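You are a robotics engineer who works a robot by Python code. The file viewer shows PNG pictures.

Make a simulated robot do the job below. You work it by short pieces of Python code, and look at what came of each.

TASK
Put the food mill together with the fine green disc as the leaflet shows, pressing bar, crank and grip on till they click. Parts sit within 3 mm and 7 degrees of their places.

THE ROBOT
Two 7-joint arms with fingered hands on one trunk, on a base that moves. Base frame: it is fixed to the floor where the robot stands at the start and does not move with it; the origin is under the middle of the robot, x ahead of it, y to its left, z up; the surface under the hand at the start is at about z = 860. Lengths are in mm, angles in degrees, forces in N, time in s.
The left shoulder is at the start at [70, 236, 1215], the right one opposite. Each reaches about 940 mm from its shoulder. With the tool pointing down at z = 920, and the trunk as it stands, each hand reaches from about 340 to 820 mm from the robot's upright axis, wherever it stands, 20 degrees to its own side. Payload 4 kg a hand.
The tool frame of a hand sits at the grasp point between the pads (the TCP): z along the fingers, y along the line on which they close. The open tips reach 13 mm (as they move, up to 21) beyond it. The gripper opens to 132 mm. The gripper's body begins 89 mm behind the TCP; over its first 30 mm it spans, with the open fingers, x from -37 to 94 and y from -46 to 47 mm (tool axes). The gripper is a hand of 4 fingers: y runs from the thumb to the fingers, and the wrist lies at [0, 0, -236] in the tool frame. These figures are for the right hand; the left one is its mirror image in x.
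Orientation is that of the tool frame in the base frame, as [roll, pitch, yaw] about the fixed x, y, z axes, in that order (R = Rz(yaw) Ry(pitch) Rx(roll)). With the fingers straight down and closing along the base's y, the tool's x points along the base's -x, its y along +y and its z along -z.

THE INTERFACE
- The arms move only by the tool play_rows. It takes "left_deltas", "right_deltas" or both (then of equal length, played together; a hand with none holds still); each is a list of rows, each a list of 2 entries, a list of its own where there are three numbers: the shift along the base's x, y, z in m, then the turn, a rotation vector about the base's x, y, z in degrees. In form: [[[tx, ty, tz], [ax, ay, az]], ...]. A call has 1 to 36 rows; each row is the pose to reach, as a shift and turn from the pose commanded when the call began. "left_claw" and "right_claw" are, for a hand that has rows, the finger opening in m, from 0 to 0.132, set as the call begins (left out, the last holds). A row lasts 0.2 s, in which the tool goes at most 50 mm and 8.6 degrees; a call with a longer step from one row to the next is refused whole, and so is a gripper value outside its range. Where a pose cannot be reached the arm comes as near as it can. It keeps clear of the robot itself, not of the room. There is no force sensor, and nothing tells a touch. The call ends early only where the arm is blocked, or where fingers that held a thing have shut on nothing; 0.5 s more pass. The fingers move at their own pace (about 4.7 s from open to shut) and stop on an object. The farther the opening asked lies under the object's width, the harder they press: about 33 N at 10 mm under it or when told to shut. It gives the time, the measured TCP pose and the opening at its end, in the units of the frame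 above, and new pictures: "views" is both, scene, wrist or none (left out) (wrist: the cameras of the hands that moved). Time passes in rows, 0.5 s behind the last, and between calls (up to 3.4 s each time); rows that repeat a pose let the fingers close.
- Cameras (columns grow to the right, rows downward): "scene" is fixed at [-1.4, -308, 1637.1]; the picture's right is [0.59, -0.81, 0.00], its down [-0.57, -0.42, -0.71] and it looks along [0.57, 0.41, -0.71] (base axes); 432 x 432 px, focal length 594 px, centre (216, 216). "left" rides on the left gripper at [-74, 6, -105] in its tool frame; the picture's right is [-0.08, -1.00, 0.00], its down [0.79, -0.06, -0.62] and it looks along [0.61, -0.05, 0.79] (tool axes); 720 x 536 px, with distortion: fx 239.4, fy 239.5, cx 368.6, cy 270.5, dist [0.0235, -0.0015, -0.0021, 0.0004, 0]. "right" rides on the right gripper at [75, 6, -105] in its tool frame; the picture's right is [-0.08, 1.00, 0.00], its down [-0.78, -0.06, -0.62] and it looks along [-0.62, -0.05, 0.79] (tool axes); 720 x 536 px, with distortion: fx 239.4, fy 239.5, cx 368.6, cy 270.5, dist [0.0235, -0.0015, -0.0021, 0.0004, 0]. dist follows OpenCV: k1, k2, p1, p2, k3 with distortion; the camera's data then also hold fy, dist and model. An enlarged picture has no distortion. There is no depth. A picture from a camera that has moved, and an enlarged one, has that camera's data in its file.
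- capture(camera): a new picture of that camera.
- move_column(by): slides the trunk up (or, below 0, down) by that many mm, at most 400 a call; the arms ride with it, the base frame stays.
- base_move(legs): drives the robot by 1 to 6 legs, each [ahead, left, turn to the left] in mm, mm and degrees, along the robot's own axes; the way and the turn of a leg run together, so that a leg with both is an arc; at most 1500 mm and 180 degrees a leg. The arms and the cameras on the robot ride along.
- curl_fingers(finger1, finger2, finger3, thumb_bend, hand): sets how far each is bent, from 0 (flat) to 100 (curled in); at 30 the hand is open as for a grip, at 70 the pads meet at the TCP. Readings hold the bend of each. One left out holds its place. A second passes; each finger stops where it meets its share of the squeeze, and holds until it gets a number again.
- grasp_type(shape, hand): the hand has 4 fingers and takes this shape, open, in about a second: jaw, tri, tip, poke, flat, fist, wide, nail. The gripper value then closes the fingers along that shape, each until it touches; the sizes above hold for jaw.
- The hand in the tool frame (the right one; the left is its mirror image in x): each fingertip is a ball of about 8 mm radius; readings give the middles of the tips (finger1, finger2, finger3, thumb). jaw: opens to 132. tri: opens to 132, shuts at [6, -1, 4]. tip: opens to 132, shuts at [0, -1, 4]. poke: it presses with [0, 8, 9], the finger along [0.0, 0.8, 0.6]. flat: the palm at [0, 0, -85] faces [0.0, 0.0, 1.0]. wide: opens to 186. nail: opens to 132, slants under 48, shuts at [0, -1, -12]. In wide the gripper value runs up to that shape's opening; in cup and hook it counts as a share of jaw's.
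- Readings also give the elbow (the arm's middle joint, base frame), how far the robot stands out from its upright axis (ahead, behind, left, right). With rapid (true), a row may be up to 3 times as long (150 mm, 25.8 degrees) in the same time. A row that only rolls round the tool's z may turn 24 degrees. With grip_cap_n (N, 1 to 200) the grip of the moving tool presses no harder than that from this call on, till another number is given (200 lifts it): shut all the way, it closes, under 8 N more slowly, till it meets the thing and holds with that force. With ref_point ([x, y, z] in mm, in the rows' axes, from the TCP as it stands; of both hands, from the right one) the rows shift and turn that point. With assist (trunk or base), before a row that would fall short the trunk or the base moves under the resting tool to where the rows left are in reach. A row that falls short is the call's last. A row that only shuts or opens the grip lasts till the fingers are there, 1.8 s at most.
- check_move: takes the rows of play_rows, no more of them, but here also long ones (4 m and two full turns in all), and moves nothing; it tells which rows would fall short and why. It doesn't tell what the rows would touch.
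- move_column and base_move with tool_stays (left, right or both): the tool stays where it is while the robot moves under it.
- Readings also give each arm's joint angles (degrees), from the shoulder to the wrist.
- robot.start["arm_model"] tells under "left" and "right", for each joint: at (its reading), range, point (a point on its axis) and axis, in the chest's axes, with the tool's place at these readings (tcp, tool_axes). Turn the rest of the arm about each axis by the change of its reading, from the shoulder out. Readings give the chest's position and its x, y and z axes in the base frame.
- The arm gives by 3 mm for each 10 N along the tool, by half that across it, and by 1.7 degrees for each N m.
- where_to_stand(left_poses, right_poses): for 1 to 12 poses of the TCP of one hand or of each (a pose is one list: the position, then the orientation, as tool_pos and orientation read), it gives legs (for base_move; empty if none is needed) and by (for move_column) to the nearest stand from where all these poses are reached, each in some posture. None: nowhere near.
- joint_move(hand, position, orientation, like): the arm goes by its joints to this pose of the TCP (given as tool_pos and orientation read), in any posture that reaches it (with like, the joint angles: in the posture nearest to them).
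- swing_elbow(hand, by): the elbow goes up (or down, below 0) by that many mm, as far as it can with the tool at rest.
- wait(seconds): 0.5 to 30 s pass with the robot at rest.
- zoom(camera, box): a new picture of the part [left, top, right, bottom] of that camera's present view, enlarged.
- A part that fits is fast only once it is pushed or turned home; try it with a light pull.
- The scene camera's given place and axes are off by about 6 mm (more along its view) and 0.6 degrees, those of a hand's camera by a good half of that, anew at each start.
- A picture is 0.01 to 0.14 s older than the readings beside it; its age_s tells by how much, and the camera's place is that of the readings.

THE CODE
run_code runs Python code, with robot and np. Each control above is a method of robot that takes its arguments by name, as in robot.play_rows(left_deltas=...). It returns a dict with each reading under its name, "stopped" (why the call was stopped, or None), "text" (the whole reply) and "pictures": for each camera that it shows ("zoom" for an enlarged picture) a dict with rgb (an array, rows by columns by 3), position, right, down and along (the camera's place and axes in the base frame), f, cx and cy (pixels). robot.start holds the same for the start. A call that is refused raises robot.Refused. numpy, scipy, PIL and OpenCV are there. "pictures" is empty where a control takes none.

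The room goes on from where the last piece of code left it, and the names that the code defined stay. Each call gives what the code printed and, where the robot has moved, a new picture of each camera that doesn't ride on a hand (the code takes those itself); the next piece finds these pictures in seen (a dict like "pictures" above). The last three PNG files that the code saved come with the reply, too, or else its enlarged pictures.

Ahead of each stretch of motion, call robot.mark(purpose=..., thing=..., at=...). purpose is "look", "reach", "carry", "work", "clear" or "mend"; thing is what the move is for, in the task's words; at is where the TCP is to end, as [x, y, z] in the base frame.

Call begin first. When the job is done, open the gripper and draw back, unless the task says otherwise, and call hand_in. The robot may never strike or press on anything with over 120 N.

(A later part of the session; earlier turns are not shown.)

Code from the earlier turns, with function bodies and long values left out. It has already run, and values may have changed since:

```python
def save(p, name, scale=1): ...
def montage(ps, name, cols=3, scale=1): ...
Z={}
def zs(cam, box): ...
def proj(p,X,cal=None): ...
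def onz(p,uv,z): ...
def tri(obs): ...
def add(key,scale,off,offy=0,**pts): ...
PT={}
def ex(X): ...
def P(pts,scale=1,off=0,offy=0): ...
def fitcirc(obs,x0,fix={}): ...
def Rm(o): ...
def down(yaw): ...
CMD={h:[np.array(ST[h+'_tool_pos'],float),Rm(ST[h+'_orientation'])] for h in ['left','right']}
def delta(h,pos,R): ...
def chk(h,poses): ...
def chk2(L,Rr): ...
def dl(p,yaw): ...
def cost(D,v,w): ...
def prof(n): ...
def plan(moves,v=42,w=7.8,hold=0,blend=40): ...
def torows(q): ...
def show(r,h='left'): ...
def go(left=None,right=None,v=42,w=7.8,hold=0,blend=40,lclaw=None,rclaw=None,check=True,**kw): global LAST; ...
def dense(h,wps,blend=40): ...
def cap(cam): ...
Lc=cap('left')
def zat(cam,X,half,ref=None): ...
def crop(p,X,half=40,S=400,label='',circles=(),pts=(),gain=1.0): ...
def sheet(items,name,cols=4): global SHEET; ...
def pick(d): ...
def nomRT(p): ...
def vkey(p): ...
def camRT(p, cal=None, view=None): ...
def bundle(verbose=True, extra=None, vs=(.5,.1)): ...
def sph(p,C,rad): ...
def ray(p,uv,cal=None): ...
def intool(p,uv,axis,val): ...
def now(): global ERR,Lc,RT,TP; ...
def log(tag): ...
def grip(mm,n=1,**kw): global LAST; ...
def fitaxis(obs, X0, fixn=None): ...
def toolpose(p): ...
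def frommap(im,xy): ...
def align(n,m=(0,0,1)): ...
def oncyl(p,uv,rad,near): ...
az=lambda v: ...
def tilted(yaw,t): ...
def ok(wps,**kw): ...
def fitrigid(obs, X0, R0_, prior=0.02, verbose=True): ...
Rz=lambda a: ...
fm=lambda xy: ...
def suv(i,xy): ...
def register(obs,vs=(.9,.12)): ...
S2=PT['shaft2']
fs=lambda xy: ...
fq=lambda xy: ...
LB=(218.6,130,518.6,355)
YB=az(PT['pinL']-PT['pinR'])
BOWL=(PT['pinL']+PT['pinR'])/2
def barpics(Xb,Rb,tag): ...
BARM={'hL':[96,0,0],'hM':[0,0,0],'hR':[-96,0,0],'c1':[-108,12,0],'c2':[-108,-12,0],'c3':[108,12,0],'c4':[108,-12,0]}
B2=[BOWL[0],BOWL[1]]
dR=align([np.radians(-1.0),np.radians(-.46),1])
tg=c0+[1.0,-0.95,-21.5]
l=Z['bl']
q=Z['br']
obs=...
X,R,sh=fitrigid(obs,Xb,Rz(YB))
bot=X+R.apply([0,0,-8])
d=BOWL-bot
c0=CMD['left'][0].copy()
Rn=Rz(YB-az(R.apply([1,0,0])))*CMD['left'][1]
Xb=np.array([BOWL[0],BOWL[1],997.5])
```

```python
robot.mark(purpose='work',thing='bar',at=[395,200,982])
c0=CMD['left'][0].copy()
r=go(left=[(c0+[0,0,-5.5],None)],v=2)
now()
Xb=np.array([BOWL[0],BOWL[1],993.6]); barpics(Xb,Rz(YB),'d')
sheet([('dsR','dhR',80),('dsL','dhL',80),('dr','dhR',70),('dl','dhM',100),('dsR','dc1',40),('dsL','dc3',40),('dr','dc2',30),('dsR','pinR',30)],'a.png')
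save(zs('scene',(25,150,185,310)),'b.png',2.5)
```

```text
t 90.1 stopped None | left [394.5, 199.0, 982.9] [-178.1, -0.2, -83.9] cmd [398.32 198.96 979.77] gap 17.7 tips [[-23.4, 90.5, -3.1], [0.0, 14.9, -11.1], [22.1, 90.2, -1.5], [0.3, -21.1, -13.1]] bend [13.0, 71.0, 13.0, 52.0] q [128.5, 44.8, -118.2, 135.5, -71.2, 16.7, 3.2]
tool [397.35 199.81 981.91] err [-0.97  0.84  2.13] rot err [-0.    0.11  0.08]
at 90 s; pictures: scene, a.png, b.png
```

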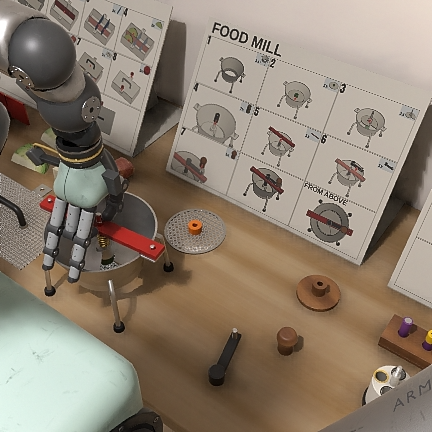

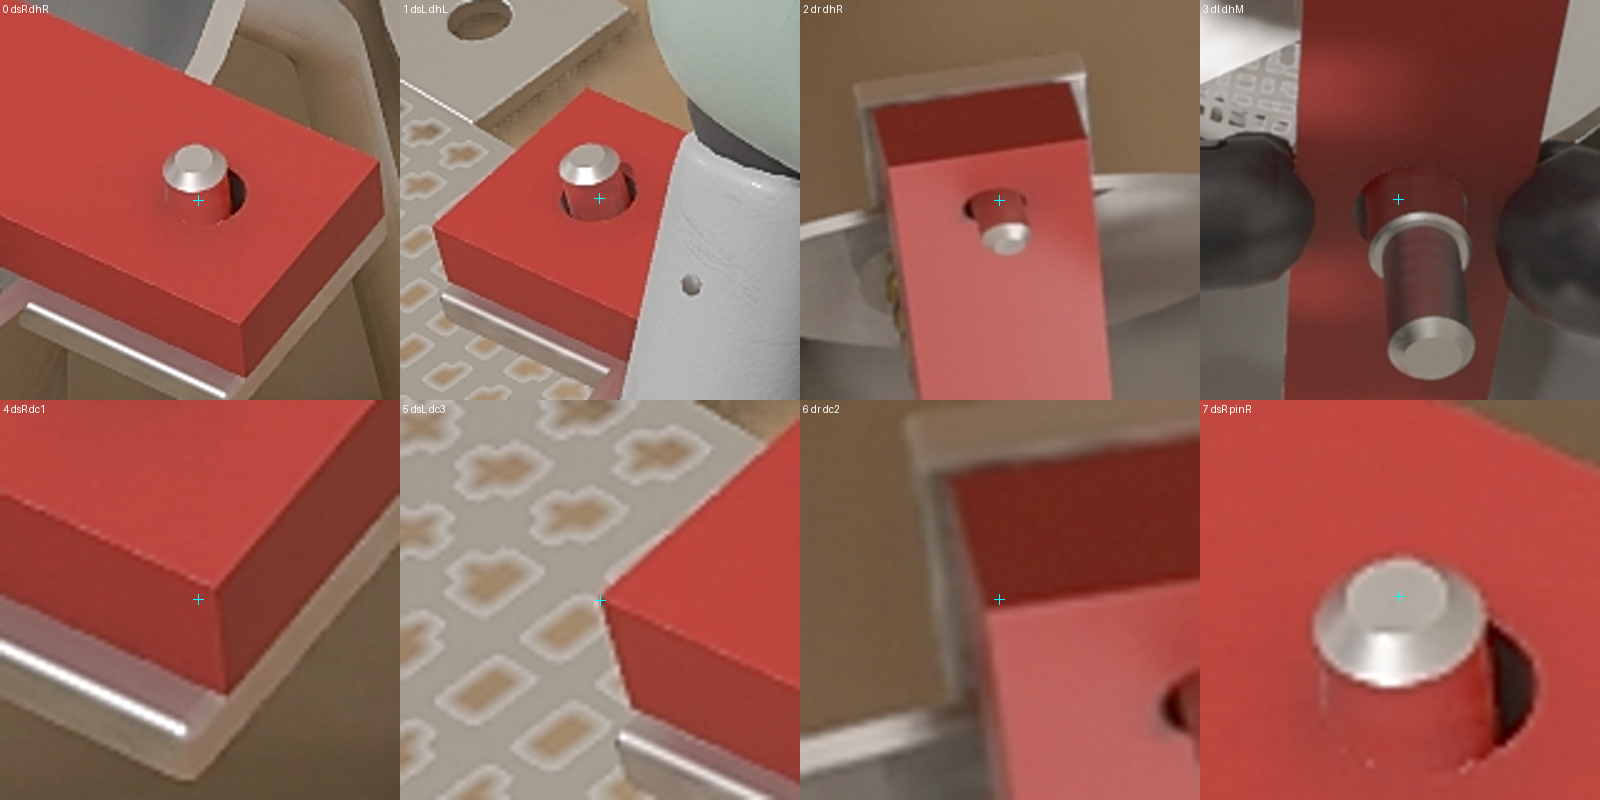

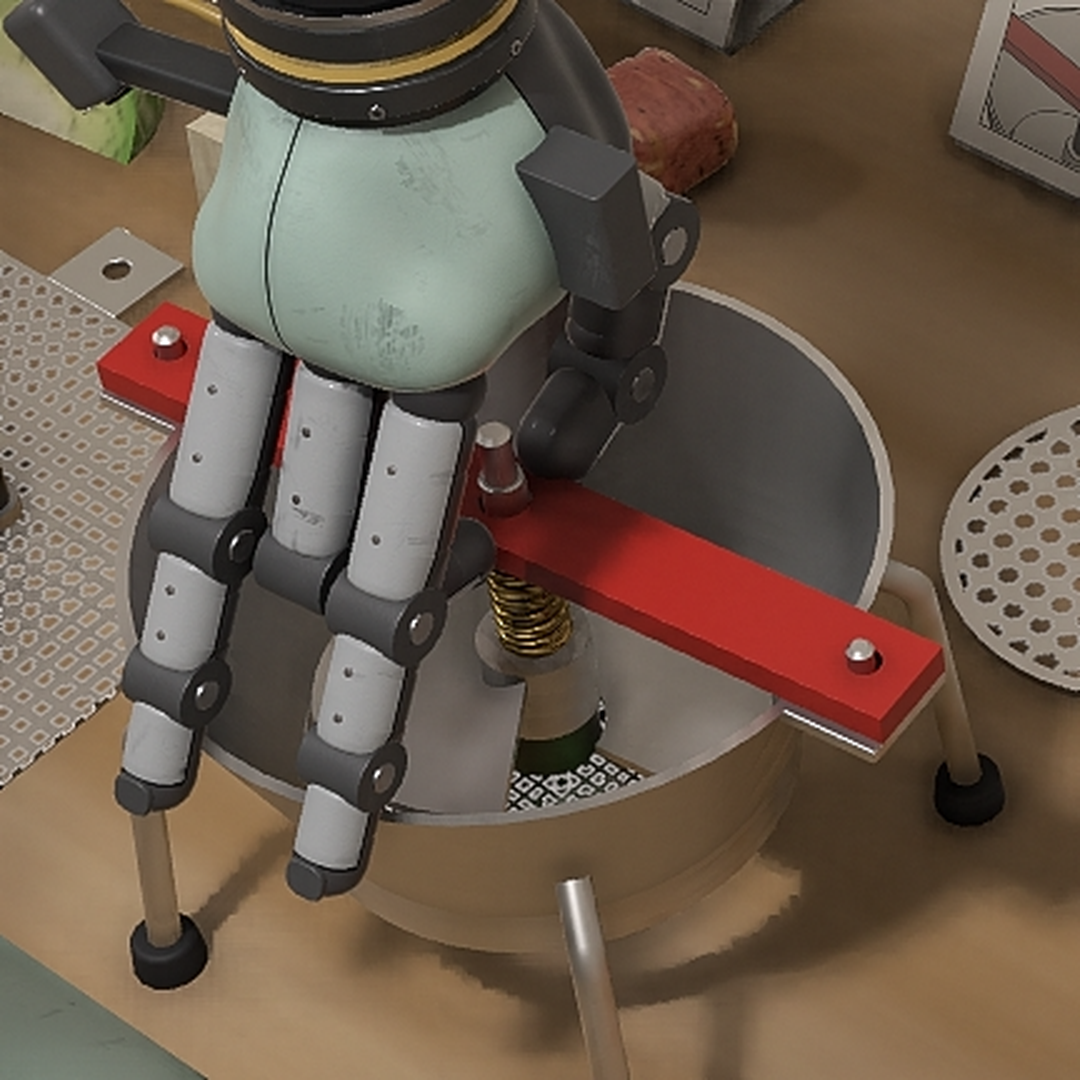

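```python
ub=Rz(YB).apply([1,0,0]); EB=np.array([-2.7,1.0,0.7])
pL=np.array([BOWL[0],BOWL[1],0])+ub*52; pR=np.array([BOWL[0],BOWL[1],0])-ub*52
robot.mark(purpose='reach',thing='bar',at=[float(pL[0]),float(pL[1]),1008])
r=grip(36)
c0=CMD['left'][0].copy(); Rp=tilted(YB,0); offs=Rp.apply([0,0.8,0])
r=go(left=[(c0+[0,0,42],None,15),(pL+offs-EB+[0,0,1026],Rp)],v=20)
r=robot.curl_fingers(finger1=70,finger2=70,finger3=70,thumb_bend=70,hand='left'); LAST=r; show(r)
now(); save(Lc,'a.png',1.5)
save(zs('scene',(25,130,185,290)),'b.png',2.5)
```

```text
t 91.8 stopped None | left [395.7, 198.8, 980.9] [-177.8, -0.2, -83.9] cmd [398.32 198.96 979.77] gap 36.9 tips [[-22.8, 99.4, -9.9], [-0.7, 25.8, -11.2], [22.7, 100.1, -9.9], [0.4, -28.1, -12.5]] bend [2.0, 63.0, 3.0, 46.0] q [128.4, 44.8, -118.3, 135.8, -71.0, 16.1, 3.5]
t 93.7 stopped None | left [392.2, 253.6, 1024.9] [-179.8, 0.0, -84.0] cmd [ 394.59  252.57 1025.3 ] gap 37.1 tips [[-22.8, 99.4, -9.9], [-0.7, 25.8, -11.2], [23.7, 103.3, -12.9], [0.4, -28.1, -12.5]] bend [2.0, 63.0, 1.0, 46.0] q [140.6, 52.1, -124.5, 134.3, -75.2, 25.7, -7.5]
t 95.0 stopped None | left [392.6, 253.4, 1025.1] [-179.8, 0.1, -84.0] cmd [ 394.59  252.57 1025.3 ] gap 80.2 tips [[-23.3, 79.1, 4.8], [0.2, 17.4, -6.6], [23.2, 79.3, 3.0], [-0.8, -12.9, -4.5]] bend [24.0, 68.0, 25.0, 64.0] q [140.5, 52.0, -124.5, 134.2, -75.2, 25.7, -7.5]
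tool [ 392.38  253.33 1026.15] err [-2.22  0.75  0.85] rot err [-0.01 -0.16  0.06]
at 95 s; pictures: scene, a.png, b.png
```

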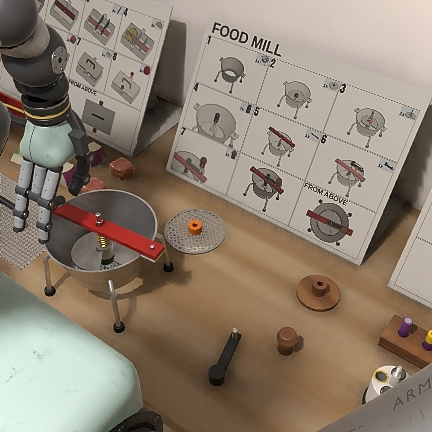

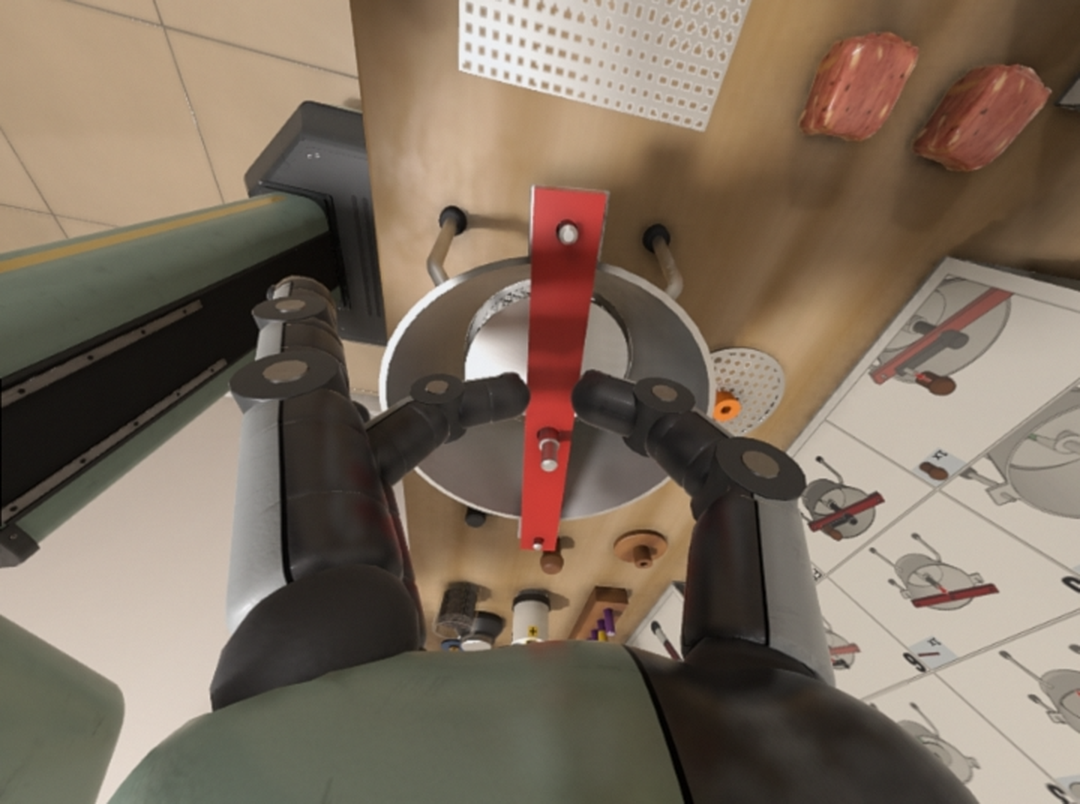

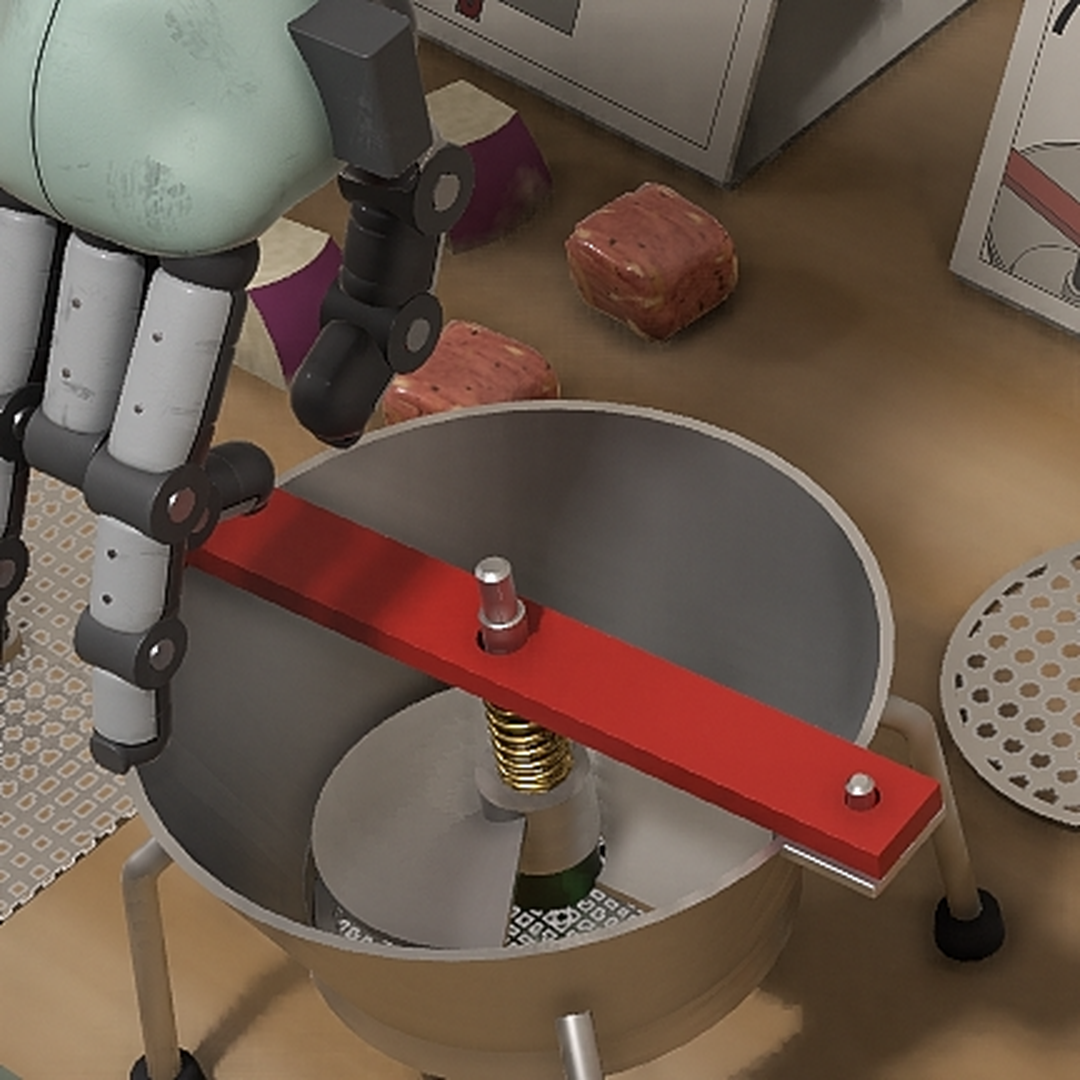

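```python
now()
def pinpics(tag):
    Z[tag+'lL']=zat('left',PT['pinL'],60,Lc); Z[tag+'lM']=zat('left',PT['dhM'],60,Lc); Z[tag+'lR']=zat('left',PT['pinR'],60,Lc)
    Sc=cap('scene'); Z[tag+'sR']=zat('scene',PT['dhR']-[0,0,15],36,Sc); Z[tag+'sL']=zat('scene',PT['dhL']-[0,0,15],36,Sc); Z[tag+'r']=zat('right',PT['dhM']-[0,0,15],60)
pinpics('e')
sheet([('elL','dhL',110),('elM','dhM',120),('elR','dhR',70),('er','dhR',60),('esR','dhR',80),('esR','dc1',40),('esR','pinR',30),('elL','dc3',100)],'a.png')
save(Lc,'b.png',1.5)
```

```text
tool [ 392.38  253.33 1026.15] err [-2.22  0.75  0.85] rot err [-0.01 -0.16  0.06]
at 95 s; pictures: a.png, b.png
```

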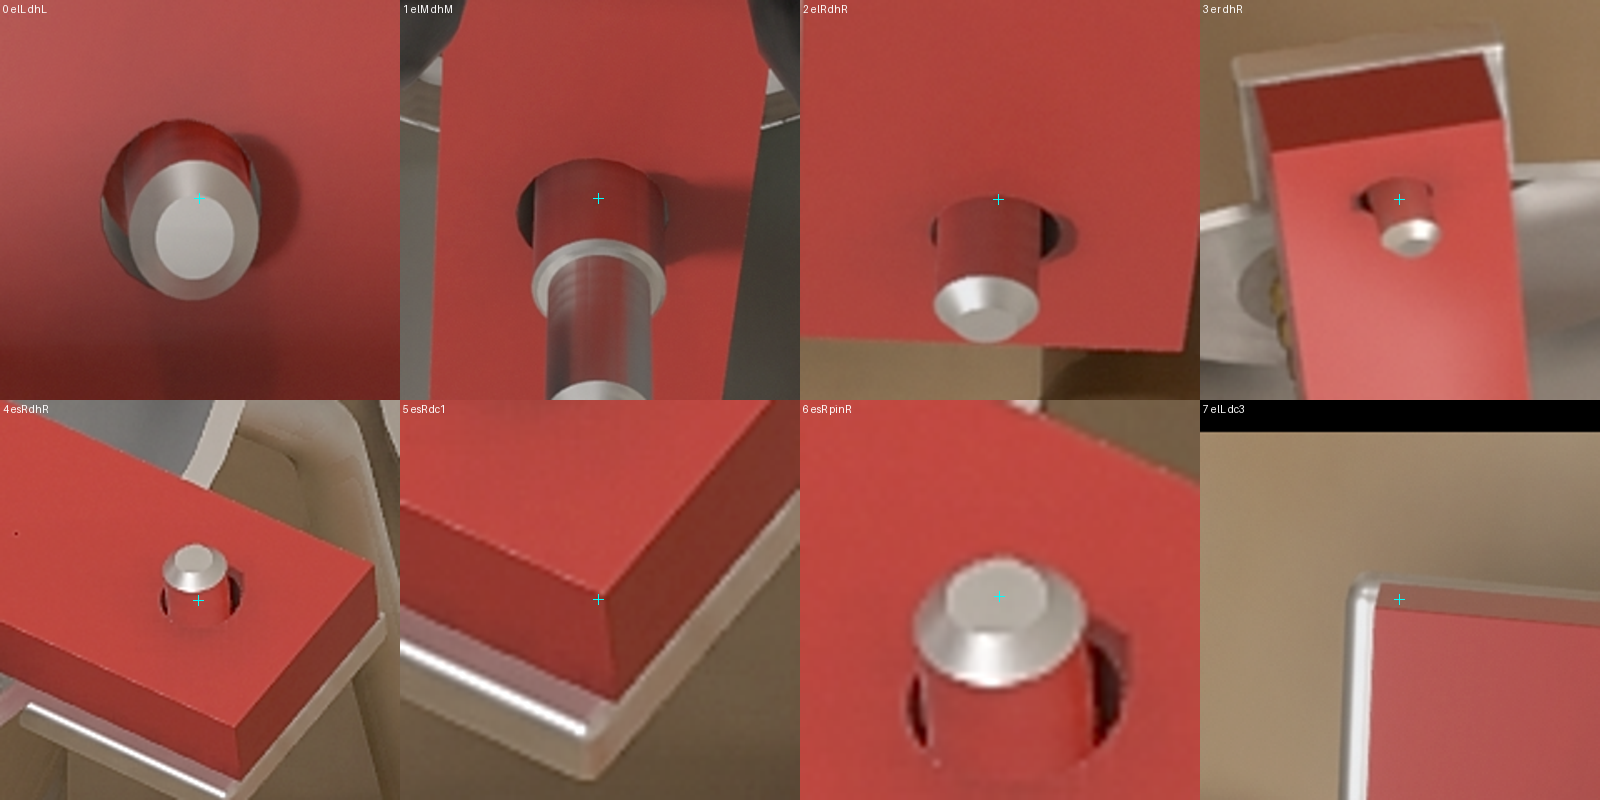

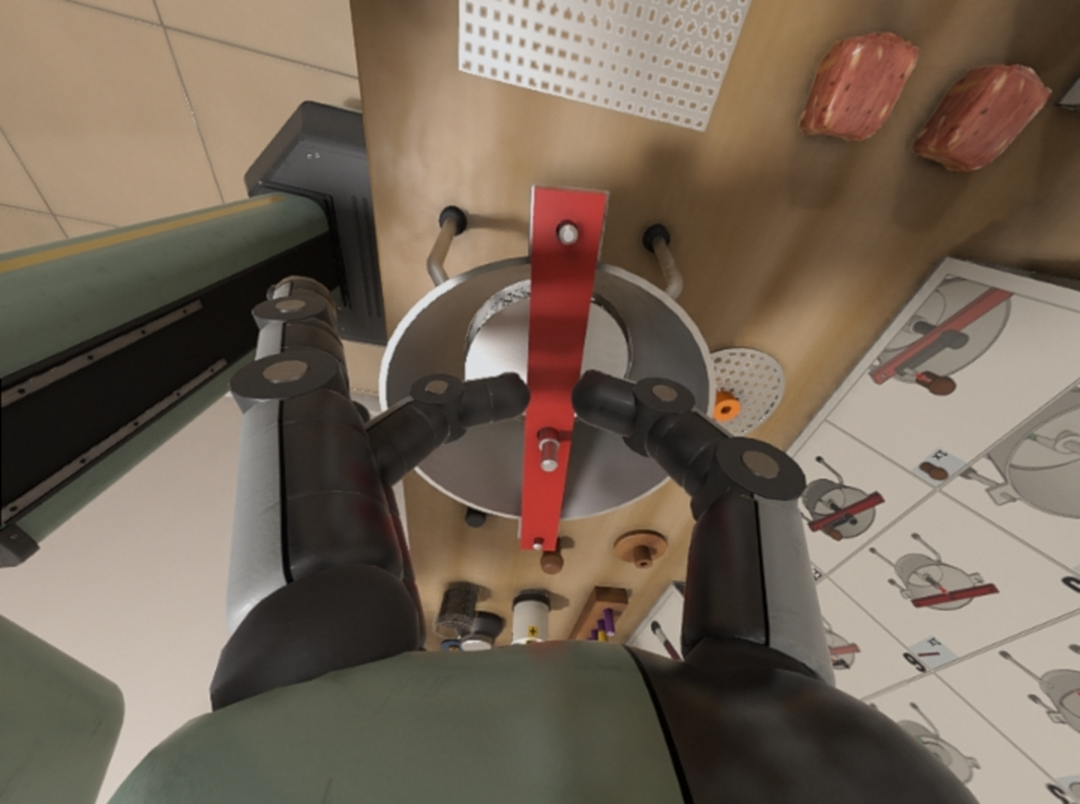

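```python
r=go(left=[(pL+offs-EB+[0,0,1012],Rp)],v=1.3,grip_cap_n=200)
now(); save(zs('left',LB),'a.png',1.5)
```

```text
t 97.7 stopped None | left [392.5, 253.3, 1012.3] [-179.8, 0.1, -84.0] cmd [ 394.59  252.57 1011.3 ] gap 14.4 tips [[-23.3, 9.0, 5.1], [0.2, 8.5, 5.5], [23.2, 7.9, 5.3], [-0.3, -9.8, 4.3]] bend [70.0, 70.0, 70.0, 70.0] q [138.8, 52.3, -125.0, 134.6, -74.5, 23.5, -7.3]
tool [ 392.48  254.86 1012.39] err [-2.11  2.29  1.09] rot err [ 0.12 -0.16  0.06]
at 98 s; pictures: scene, a.png
```

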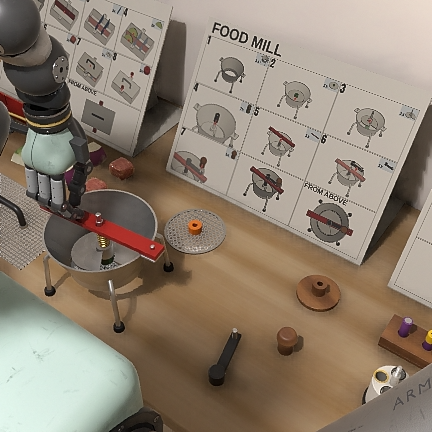

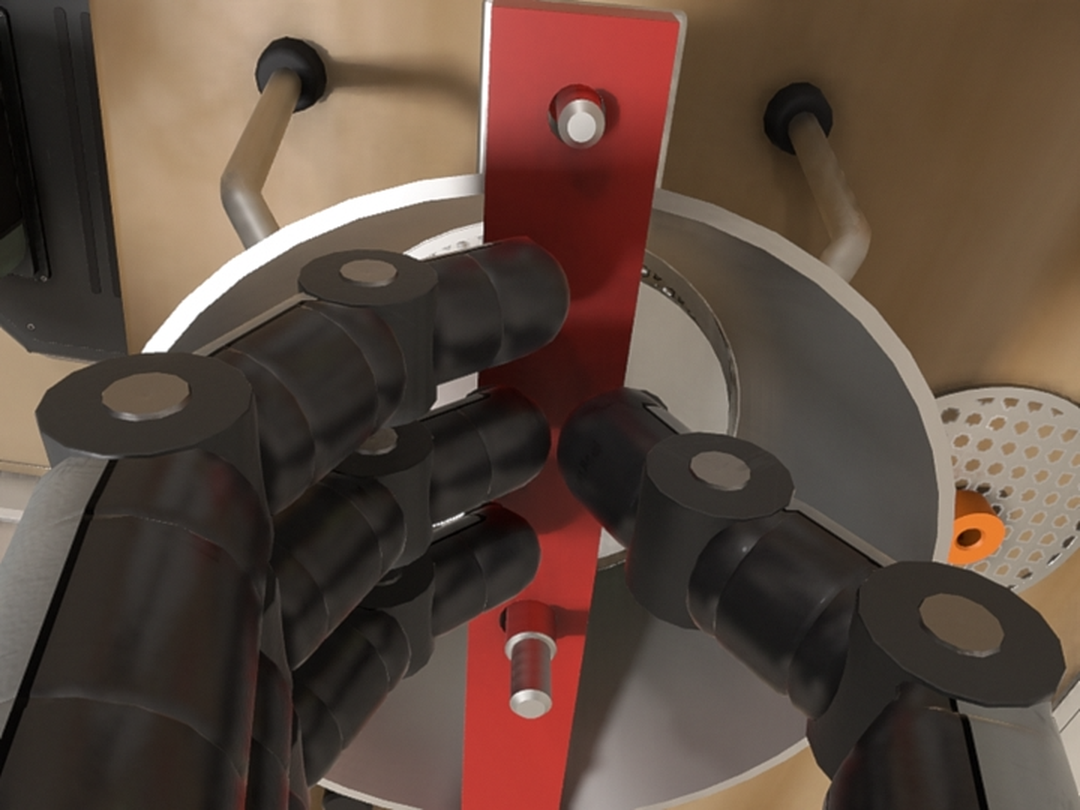

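```python
robot.mark(purpose='work',thing='bar',at=[float(pL[0])+1.5,float(pL[1]),1005])
offs=Rp.apply([0,-0.8,0])
r=go(left=[(pL+offs-EB+[0,0,1009.5],Rp,1),(pL+offs-EB+[0,0,996.5],Rp)],v=3,hold=1)
now(); pinpics('f')
sheet([('flL','dhL',110),('flM','dhM',120),('flR','dhR',70),('fr','dhR',60),('fsR','dhR',80),('fsR','dc1',40),('fsR','pinR',30),('fsL','dhL',100)],'a.png')
save(zs('left',LB),'b.png',1.5)
```

```text
t 100.0 stopped None | left [393.2, 254.2, 1006.0] [180.0, 0.3, -84.0] cmd [396.19 252.74 995.8 ] gap 13.3 tips [[-23.8, 7.9, 3.5], [-0.2, 8.4, 3.3], [23.0, 7.9, 4.5], [-0.7, -9.8, 3.0]] bend [71.0, 70.0, 71.0, 70.0] q [137.3, 52.0, -125.3, 133.8, -74.1, 22.4, -7.9]
tool [ 393.36  254.52 1004.7 ] err [-2.82  1.79  8.9 ] rot err [ 0.16 -0.02  0.02]
at 100 s; pictures: scene, a.png, b.png
```

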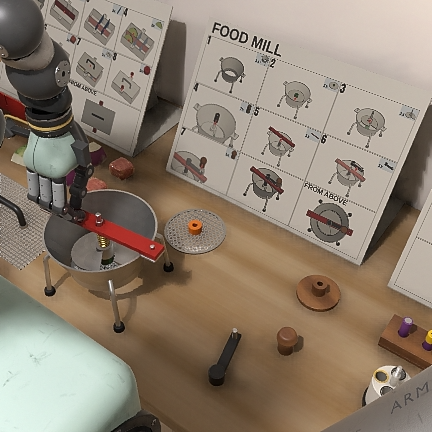

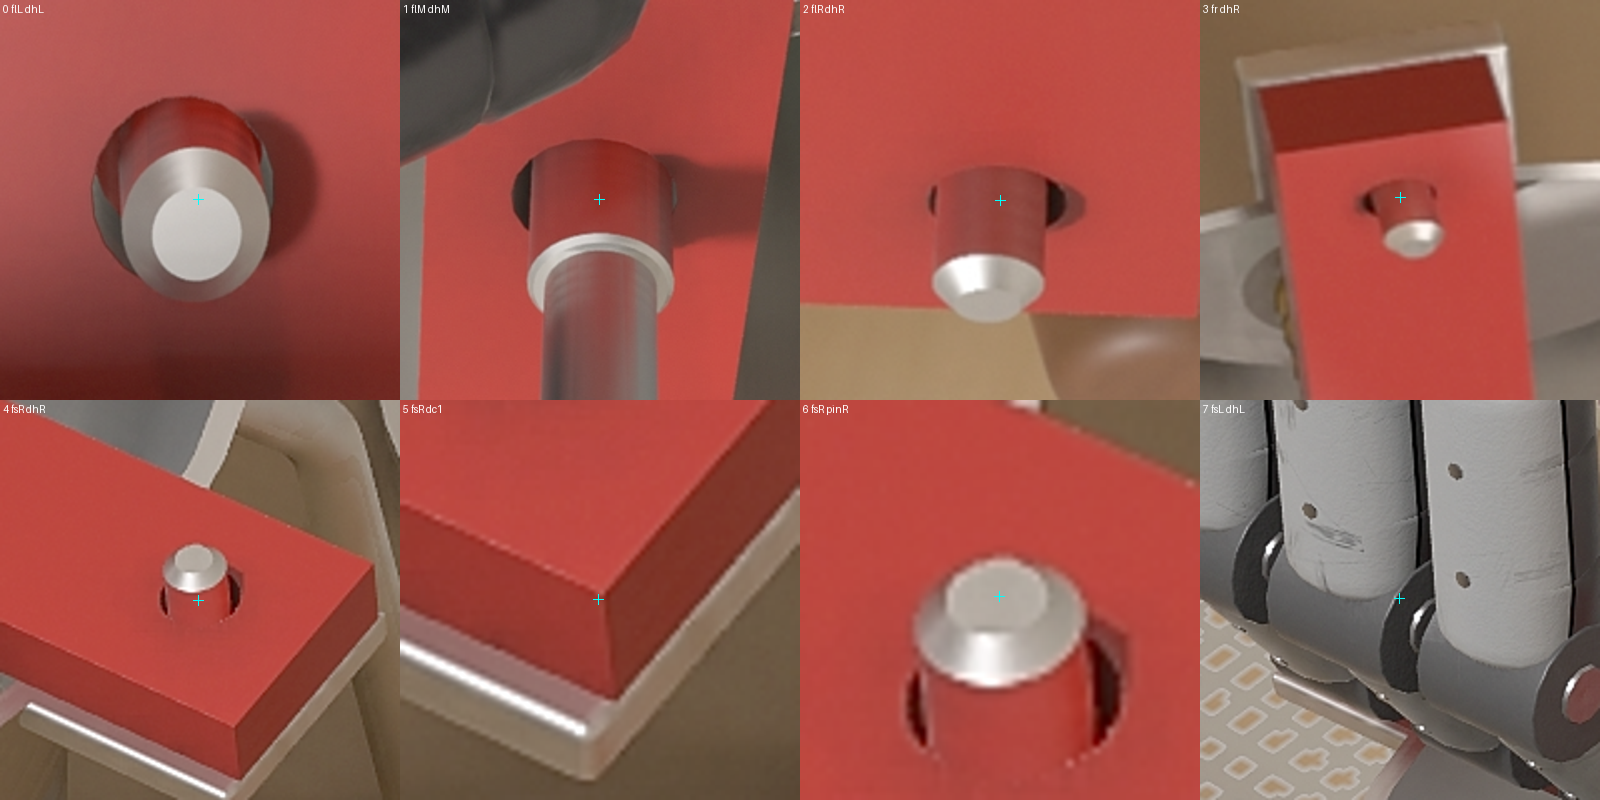

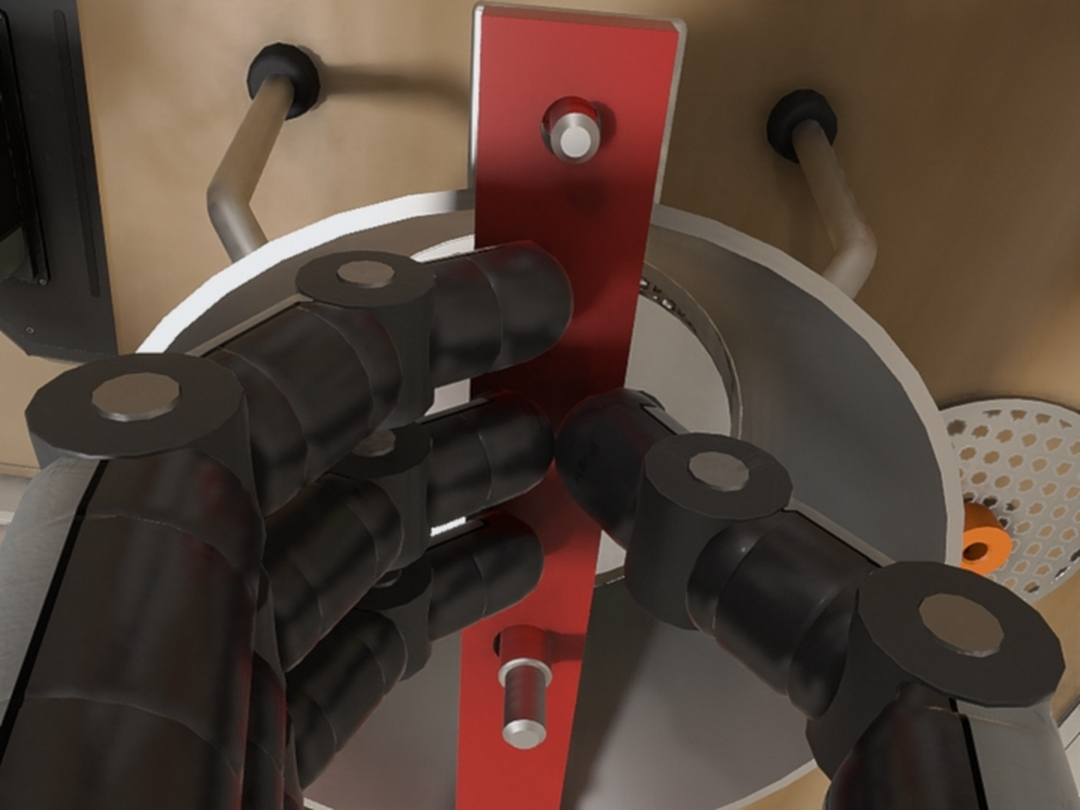

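```python
robot.mark(purpose='work',thing='bar',at=[float(pR[0])+1,float(pR[1]),1005])
c0=CMD['left'][0].copy(); a=pR+offs-EB
r=go(left=[([c0[0],c0[1],1039],None,16),(a+[0,0,1039],None,16),(a+[0,0,1010],None)],v=20)
r=go(left=[(a+[0,0,996],None)],v=4,hold=1)
now(); pinpics('g')
sheet([('glL','dhL',110),('glM','dhM',120),('glR','dhR',100),('gr','dhR',60),('gsR','dhR',80),('gsR','dc1',40),('gsR','pinR',30),('gsL','dhL',80)],'a.png')
```

```text
t 102.6 stopped None | left [403.8, 150.5, 1010.3] [180.0, 0.2, -84.0] cmd [ 406.99  149.3  1009.3 ] gap 14.3 tips [[-22.4, 8.1, 5.5], [-0.3, 8.3, 5.8], [23.6, 8.0, 4.5], [-0.7, -9.8, 3.0]] bend [70.0, 70.0, 70.0, 70.0] q [132.1, 35.0, -117.2, 130.4, -67.2, 24.6, 8.2]
t 104.4 stopped None | left [403.6, 150.5, 1006.3] [-179.7, -0.1, -84.0] cmd [406.99 149.3  995.3 ] gap 13.7 tips [[-23.4, 8.6, 4.9], [-1.2, 7.3, 4.7], [23.1, 6.9, 5.0], [0.1, -10.2, 2.9]] bend [70.0, 70.0, 70.0, 70.0] q [131.2, 35.1, -117.3, 130.2, -67.1, 23.7, 7.9]
tool [ 403.99  150.05 1006.78] err [-3.    0.75 11.48] rot err [-0.   -0.31  0.09]
at 104 s; pictures: scene, a.png
```

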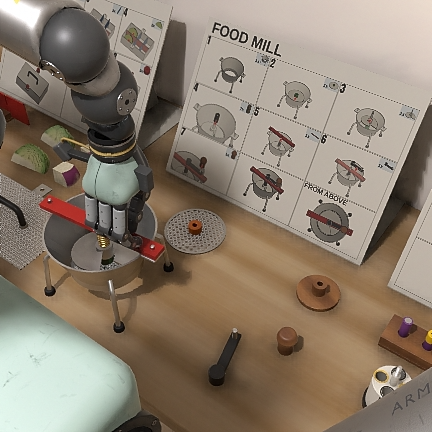

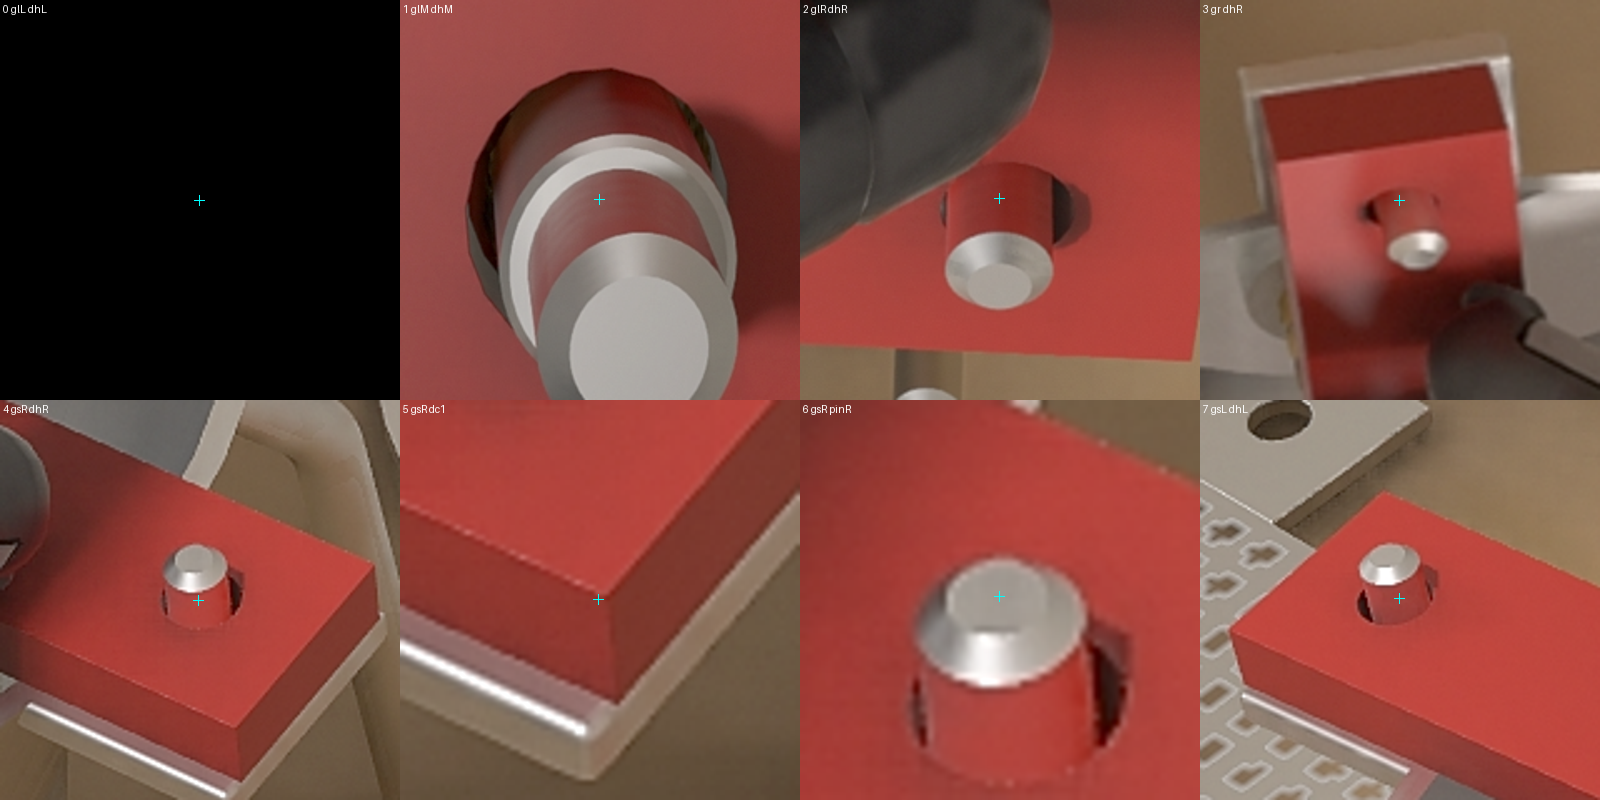

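```python
pC=np.array([BOWL[0],BOWL[1],0])-ub*25-EB+Rp.apply([0,0.7,0])
robot.mark(purpose='work',thing='bar',at=[float(pC[0]+EB[0]),float(pC[1]+EB[1]),996])
r=go(left=[(a+[0,0,1012],None)],v=10)
r=robot.curl_fingers(finger1=58,finger2=58,finger3=58,thumb_bend=58,hand='left'); show(r)
r=go(left=[(pC+[0,0,1010],None,8),(pC+[0,0,994.3],None)],v=12,grip_cap_n=14)
r=robot.curl_fingers(finger1=67,finger2=67,finger3=67,thumb_bend=67,hand='left'); show(r)
now(); pinpics('h')
c0=CMD['left'][0].copy()
r=go(left=[(c0+[0,0,2.2],None)],v=1.5)
now(); pinpics('i')
sheet([('hsR','dhR',60),('hsR','dc1',40),('hsL','dhL',60),('hr','dhR',60),('isR','dhR',60),('isR','dc1',40),('isL','dhL',60),('ir','dhR',60)],'a.png')
```

```text
t 105.8 stopped None | left [403.8, 149.5, 1014.0] [-179.9, 0.1, -84.0] cmd [ 406.99  149.3  1011.3 ] gap 13.8 tips [[-23.5, 8.2, 5.8], [-0.2, 8.0, 5.3], [23.1, 8.5, 6.3], [0.2, -9.1, 3.9]] bend [70.0, 70.0, 70.0, 70.0] q [131.9, 35.0, -116.5, 130.2, -67.7, 24.9, 8.1]
t 106.8 stopped None | left [403.6, 149.5, 1013.9] [180.0, 0.1, -84.0] cmd [ 406.99  149.3  1011.3 ] gap 49.3 tips [[-23.7, 29.2, 5.5], [-0.2, 30.0, 5.2], [22.7, 28.1, 5.7], [0.4, -30.9, 3.5]] bend [57.0, 57.0, 57.0, 57.0] q [131.9, 35.0, -116.5, 130.2, -67.7, 24.9, 8.2]
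t 108.5 stopped None | left [400.0, 176.9, 995.2] [-179.9, 0.1, -84.0] cmd [402.7 176.  993.6] gap 49.4 tips [[-23.7, 29.2, 5.5], [-0.2, 30.0, 5.2], [22.7, 28.1, 5.7], [0.4, -30.9, 3.5]] bend [57.0, 57.0, 57.0, 57.0] q [131.7, 39.2, -119.9, 132.6, -67.7, 21.8, 5.3]
t 109.8 stopped None | left [399.6, 177.0, 996.0] [-179.9, 0.1, -84.0] cmd [402.7 176.  993.6] gap 28.8 tips [[-23.1, 18.4, 5.7], [-0.5, 18.3, 7.2], [22.4, 18.9, 7.5], [-0.7, -17.8, 5.1]] bend [63.0, 63.0, 63.0, 67.0] q [131.7, 39.2, -119.9, 132.5, -67.7, 21.7, 5.2]
tool [400.73 177.35 994.17] err [-1.96  1.35  0.57] rot err [ 0.11 -0.06  0.09]
t 110.7 stopped None | left [399.5, 176.8, 996.2] [180.0, 0.1, -84.0] cmd [402.7 176.  995.8] gap 28.4 tips [[-22.8, 18.8, 6.2], [-0.5, 18.3, 7.2], [22.4, 18.9, 7.5], [-0.7, -17.8, 5.1]] bend [63.0, 63.0, 63.0, 67.0] q [131.8, 39.3, -119.9, 132.6, -67.7, 21.8, 5.2]
tool [400.62 175.83 995.29] err [-2.07 -0.17 -0.51] rot err [ 0.17 -0.04 -0.04]
at 111 s; pictures: scene, a.png
```

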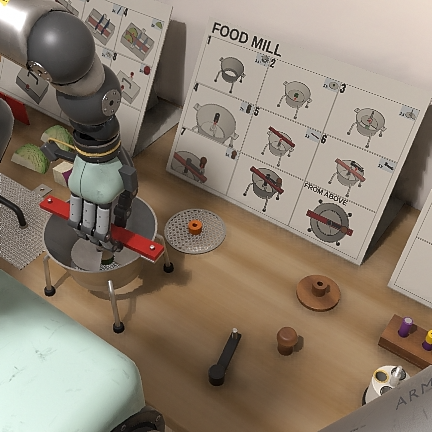

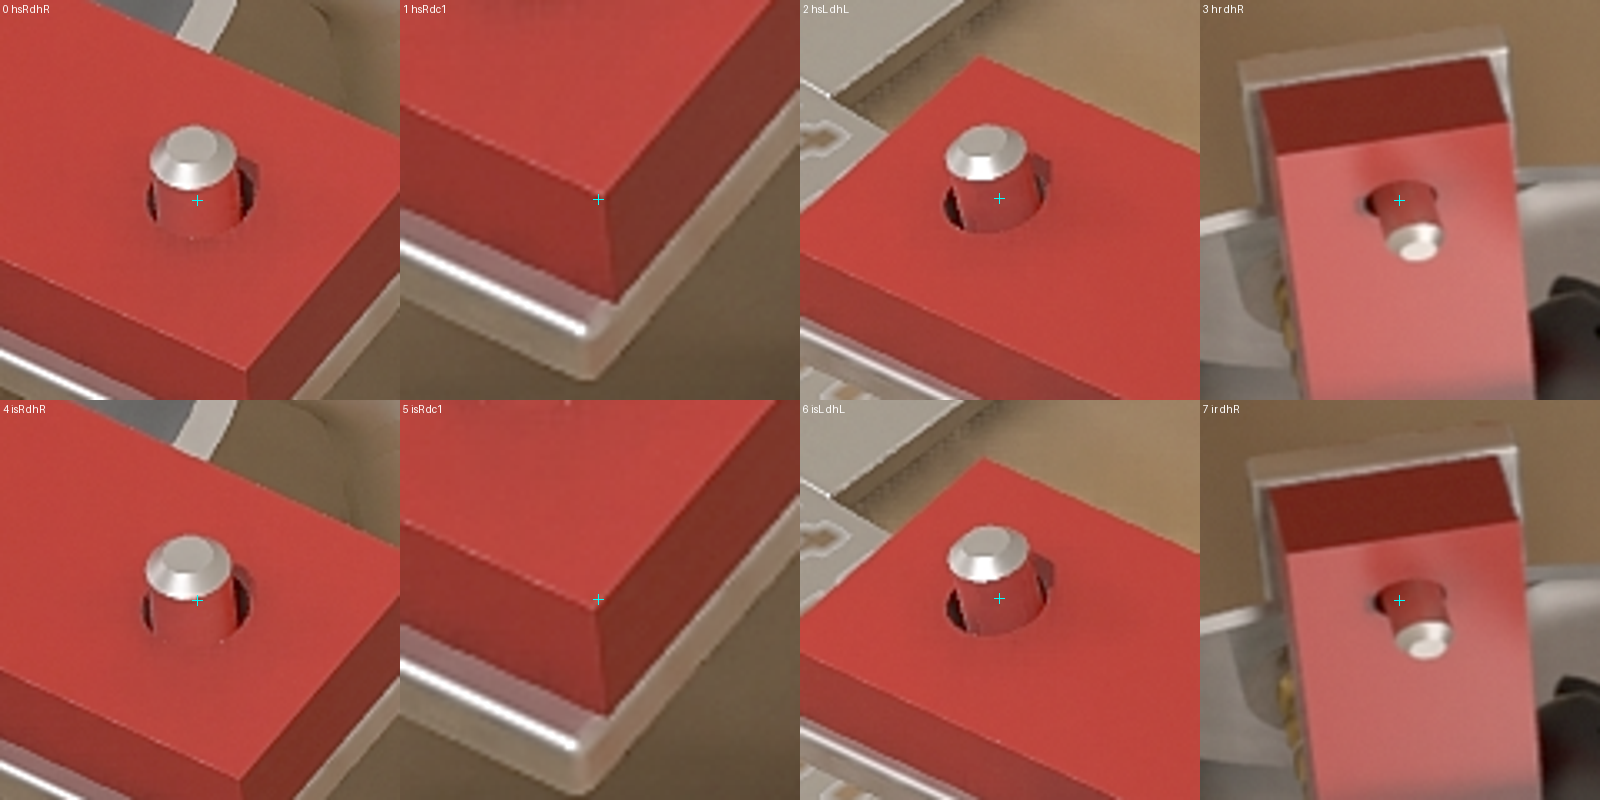

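```python
r=go(left=[(c0+[0,0,3.8],None)],v=1.5)
now(); pinpics('j')
sheet([('hsR','dhR',60),('hsR','dc1',40),('hsL','dhL',60),('hr','dhR',60),('jsR','dhR',60),('jsR','dc1',40),('jsL','dhL',60),('jr','dhR',60)],'a.png')
```

```text
t 111.5 stopped None | left [401.0, 177.6, 995.4] [179.8, 0.2, -84.0] cmd [402.7 176.  997.4] gap 28.5 tips [[-23.0, 19.0, 6.9], [-0.5, 18.3, 7.2], [22.4, 18.9, 7.5], [-0.7, -17.8, 5.1]] bend [62.0, 62.0, 63.0, 67.0] q [131.8, 39.2, -119.8, 132.4, -67.8, 22.0, 5.1]
tool [402.18 177.58 995.93] err [-0.51  1.58 -1.47] rot err [ 0.04  0.07 -0.08]
at 111 s; pictures: scene, a.png
```

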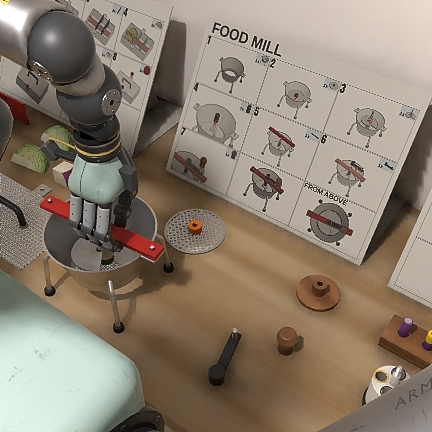

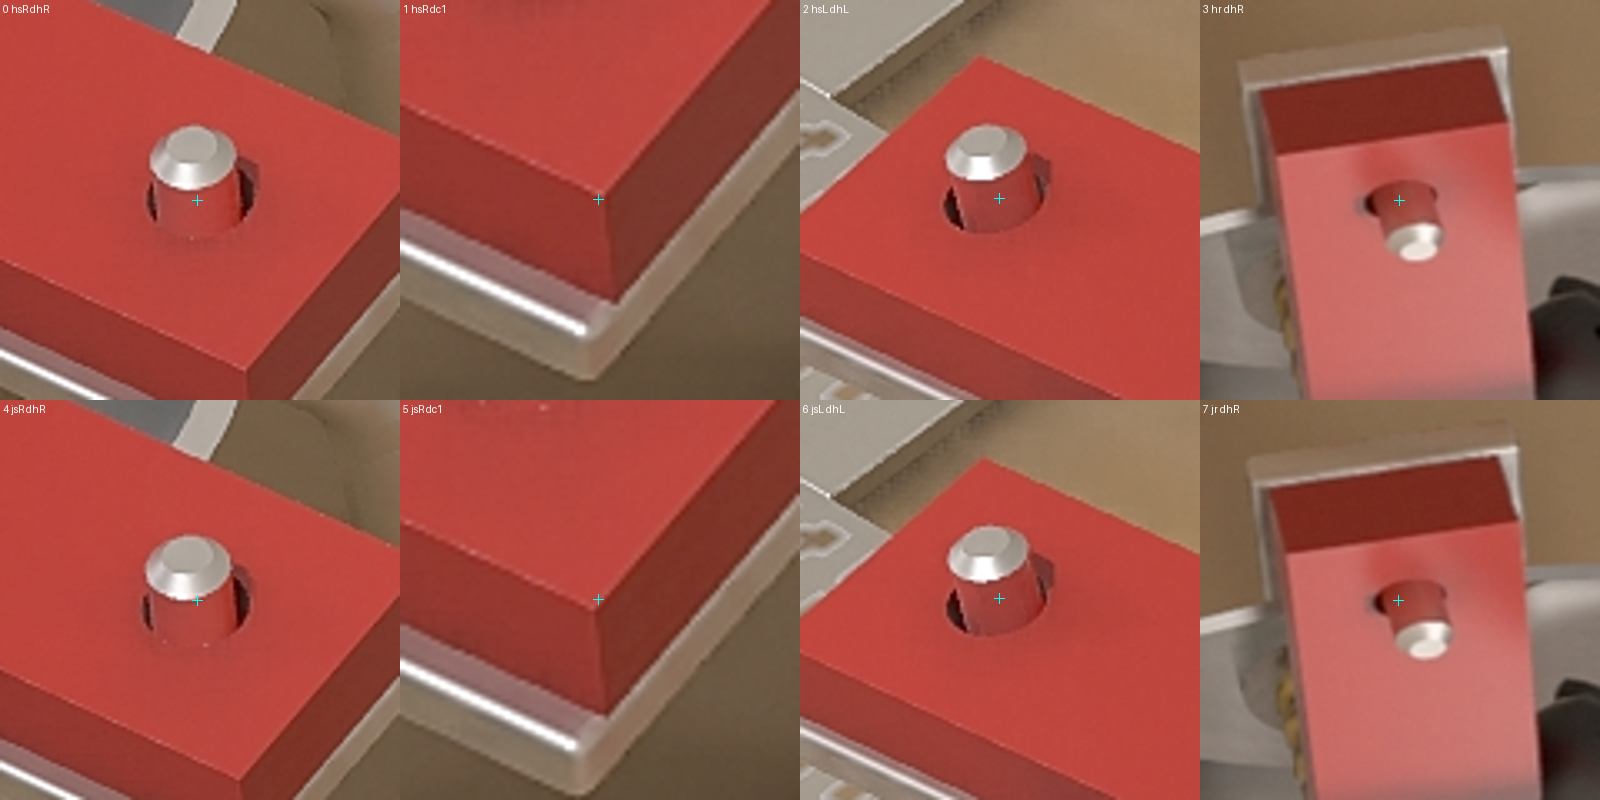

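```python
p=Z['s_crank']; cp=PT['cpin']
print('pin base',fitcirc([(p,P([(506,208),(537,235),(568,210)],2))],[cp[0],cp[1],870,4],dict(x=cp[0],y=cp[1],r=4)))
print(PT['chub'],cp,np.linalg.norm((cp-PT['chub'])[:2]),az(cp-PT['chub']))
H=PT['chub']
print('hub chamfer',fitcirc([(p,P([(220,625),(322,710),(423,628),(250,685),(395,685)],2))],[H[0],H[1],880,12],dict(x=H[0],y=H[1])))
print('hub base',fitcirc([(p,P([(223,712),(322,794),(419,712),(250,766),(390,768)],2))],[H[0],H[1],860,12],dict(x=H[0],y=H[1])))
s=zs('scene',(190,320,262,392))
crop(s,(H+cp)/2,216,900,circles=[(H,10),(cp,2.8)],gain=1.6).save('a.png')
YC=az(cp-H); Rg=tilted(YC+90,2); ty=down(YC+90).apply([0,1,0])
tg0=np.array([H[0],H[1],885.])-ty*1.5; EC=np.array([-3.0,0.2,0.8]); tg=tg0-EC
c0=CMD['left'][0].copy()
print(ok([([c0[0],c0[1],1040],None),([tg[0],tg[1],1020],Rg,50),(tg,None)]))
```

```text
pin base (array([423.46, -30.17, 868.23,   4.  ]), 0.15)
[355.42 -46.27 882.24] [423.46 -30.17 888.33] 69.91921629538692 13.31540504572408
hub chamfer (array([355.42, -46.27, 879.79,  12.07]), 0.09)
hub base (array([355.42, -46.27, 859.95,  11.82]), 0.05)
True
at 111 s; pictures: scene, a.png
```

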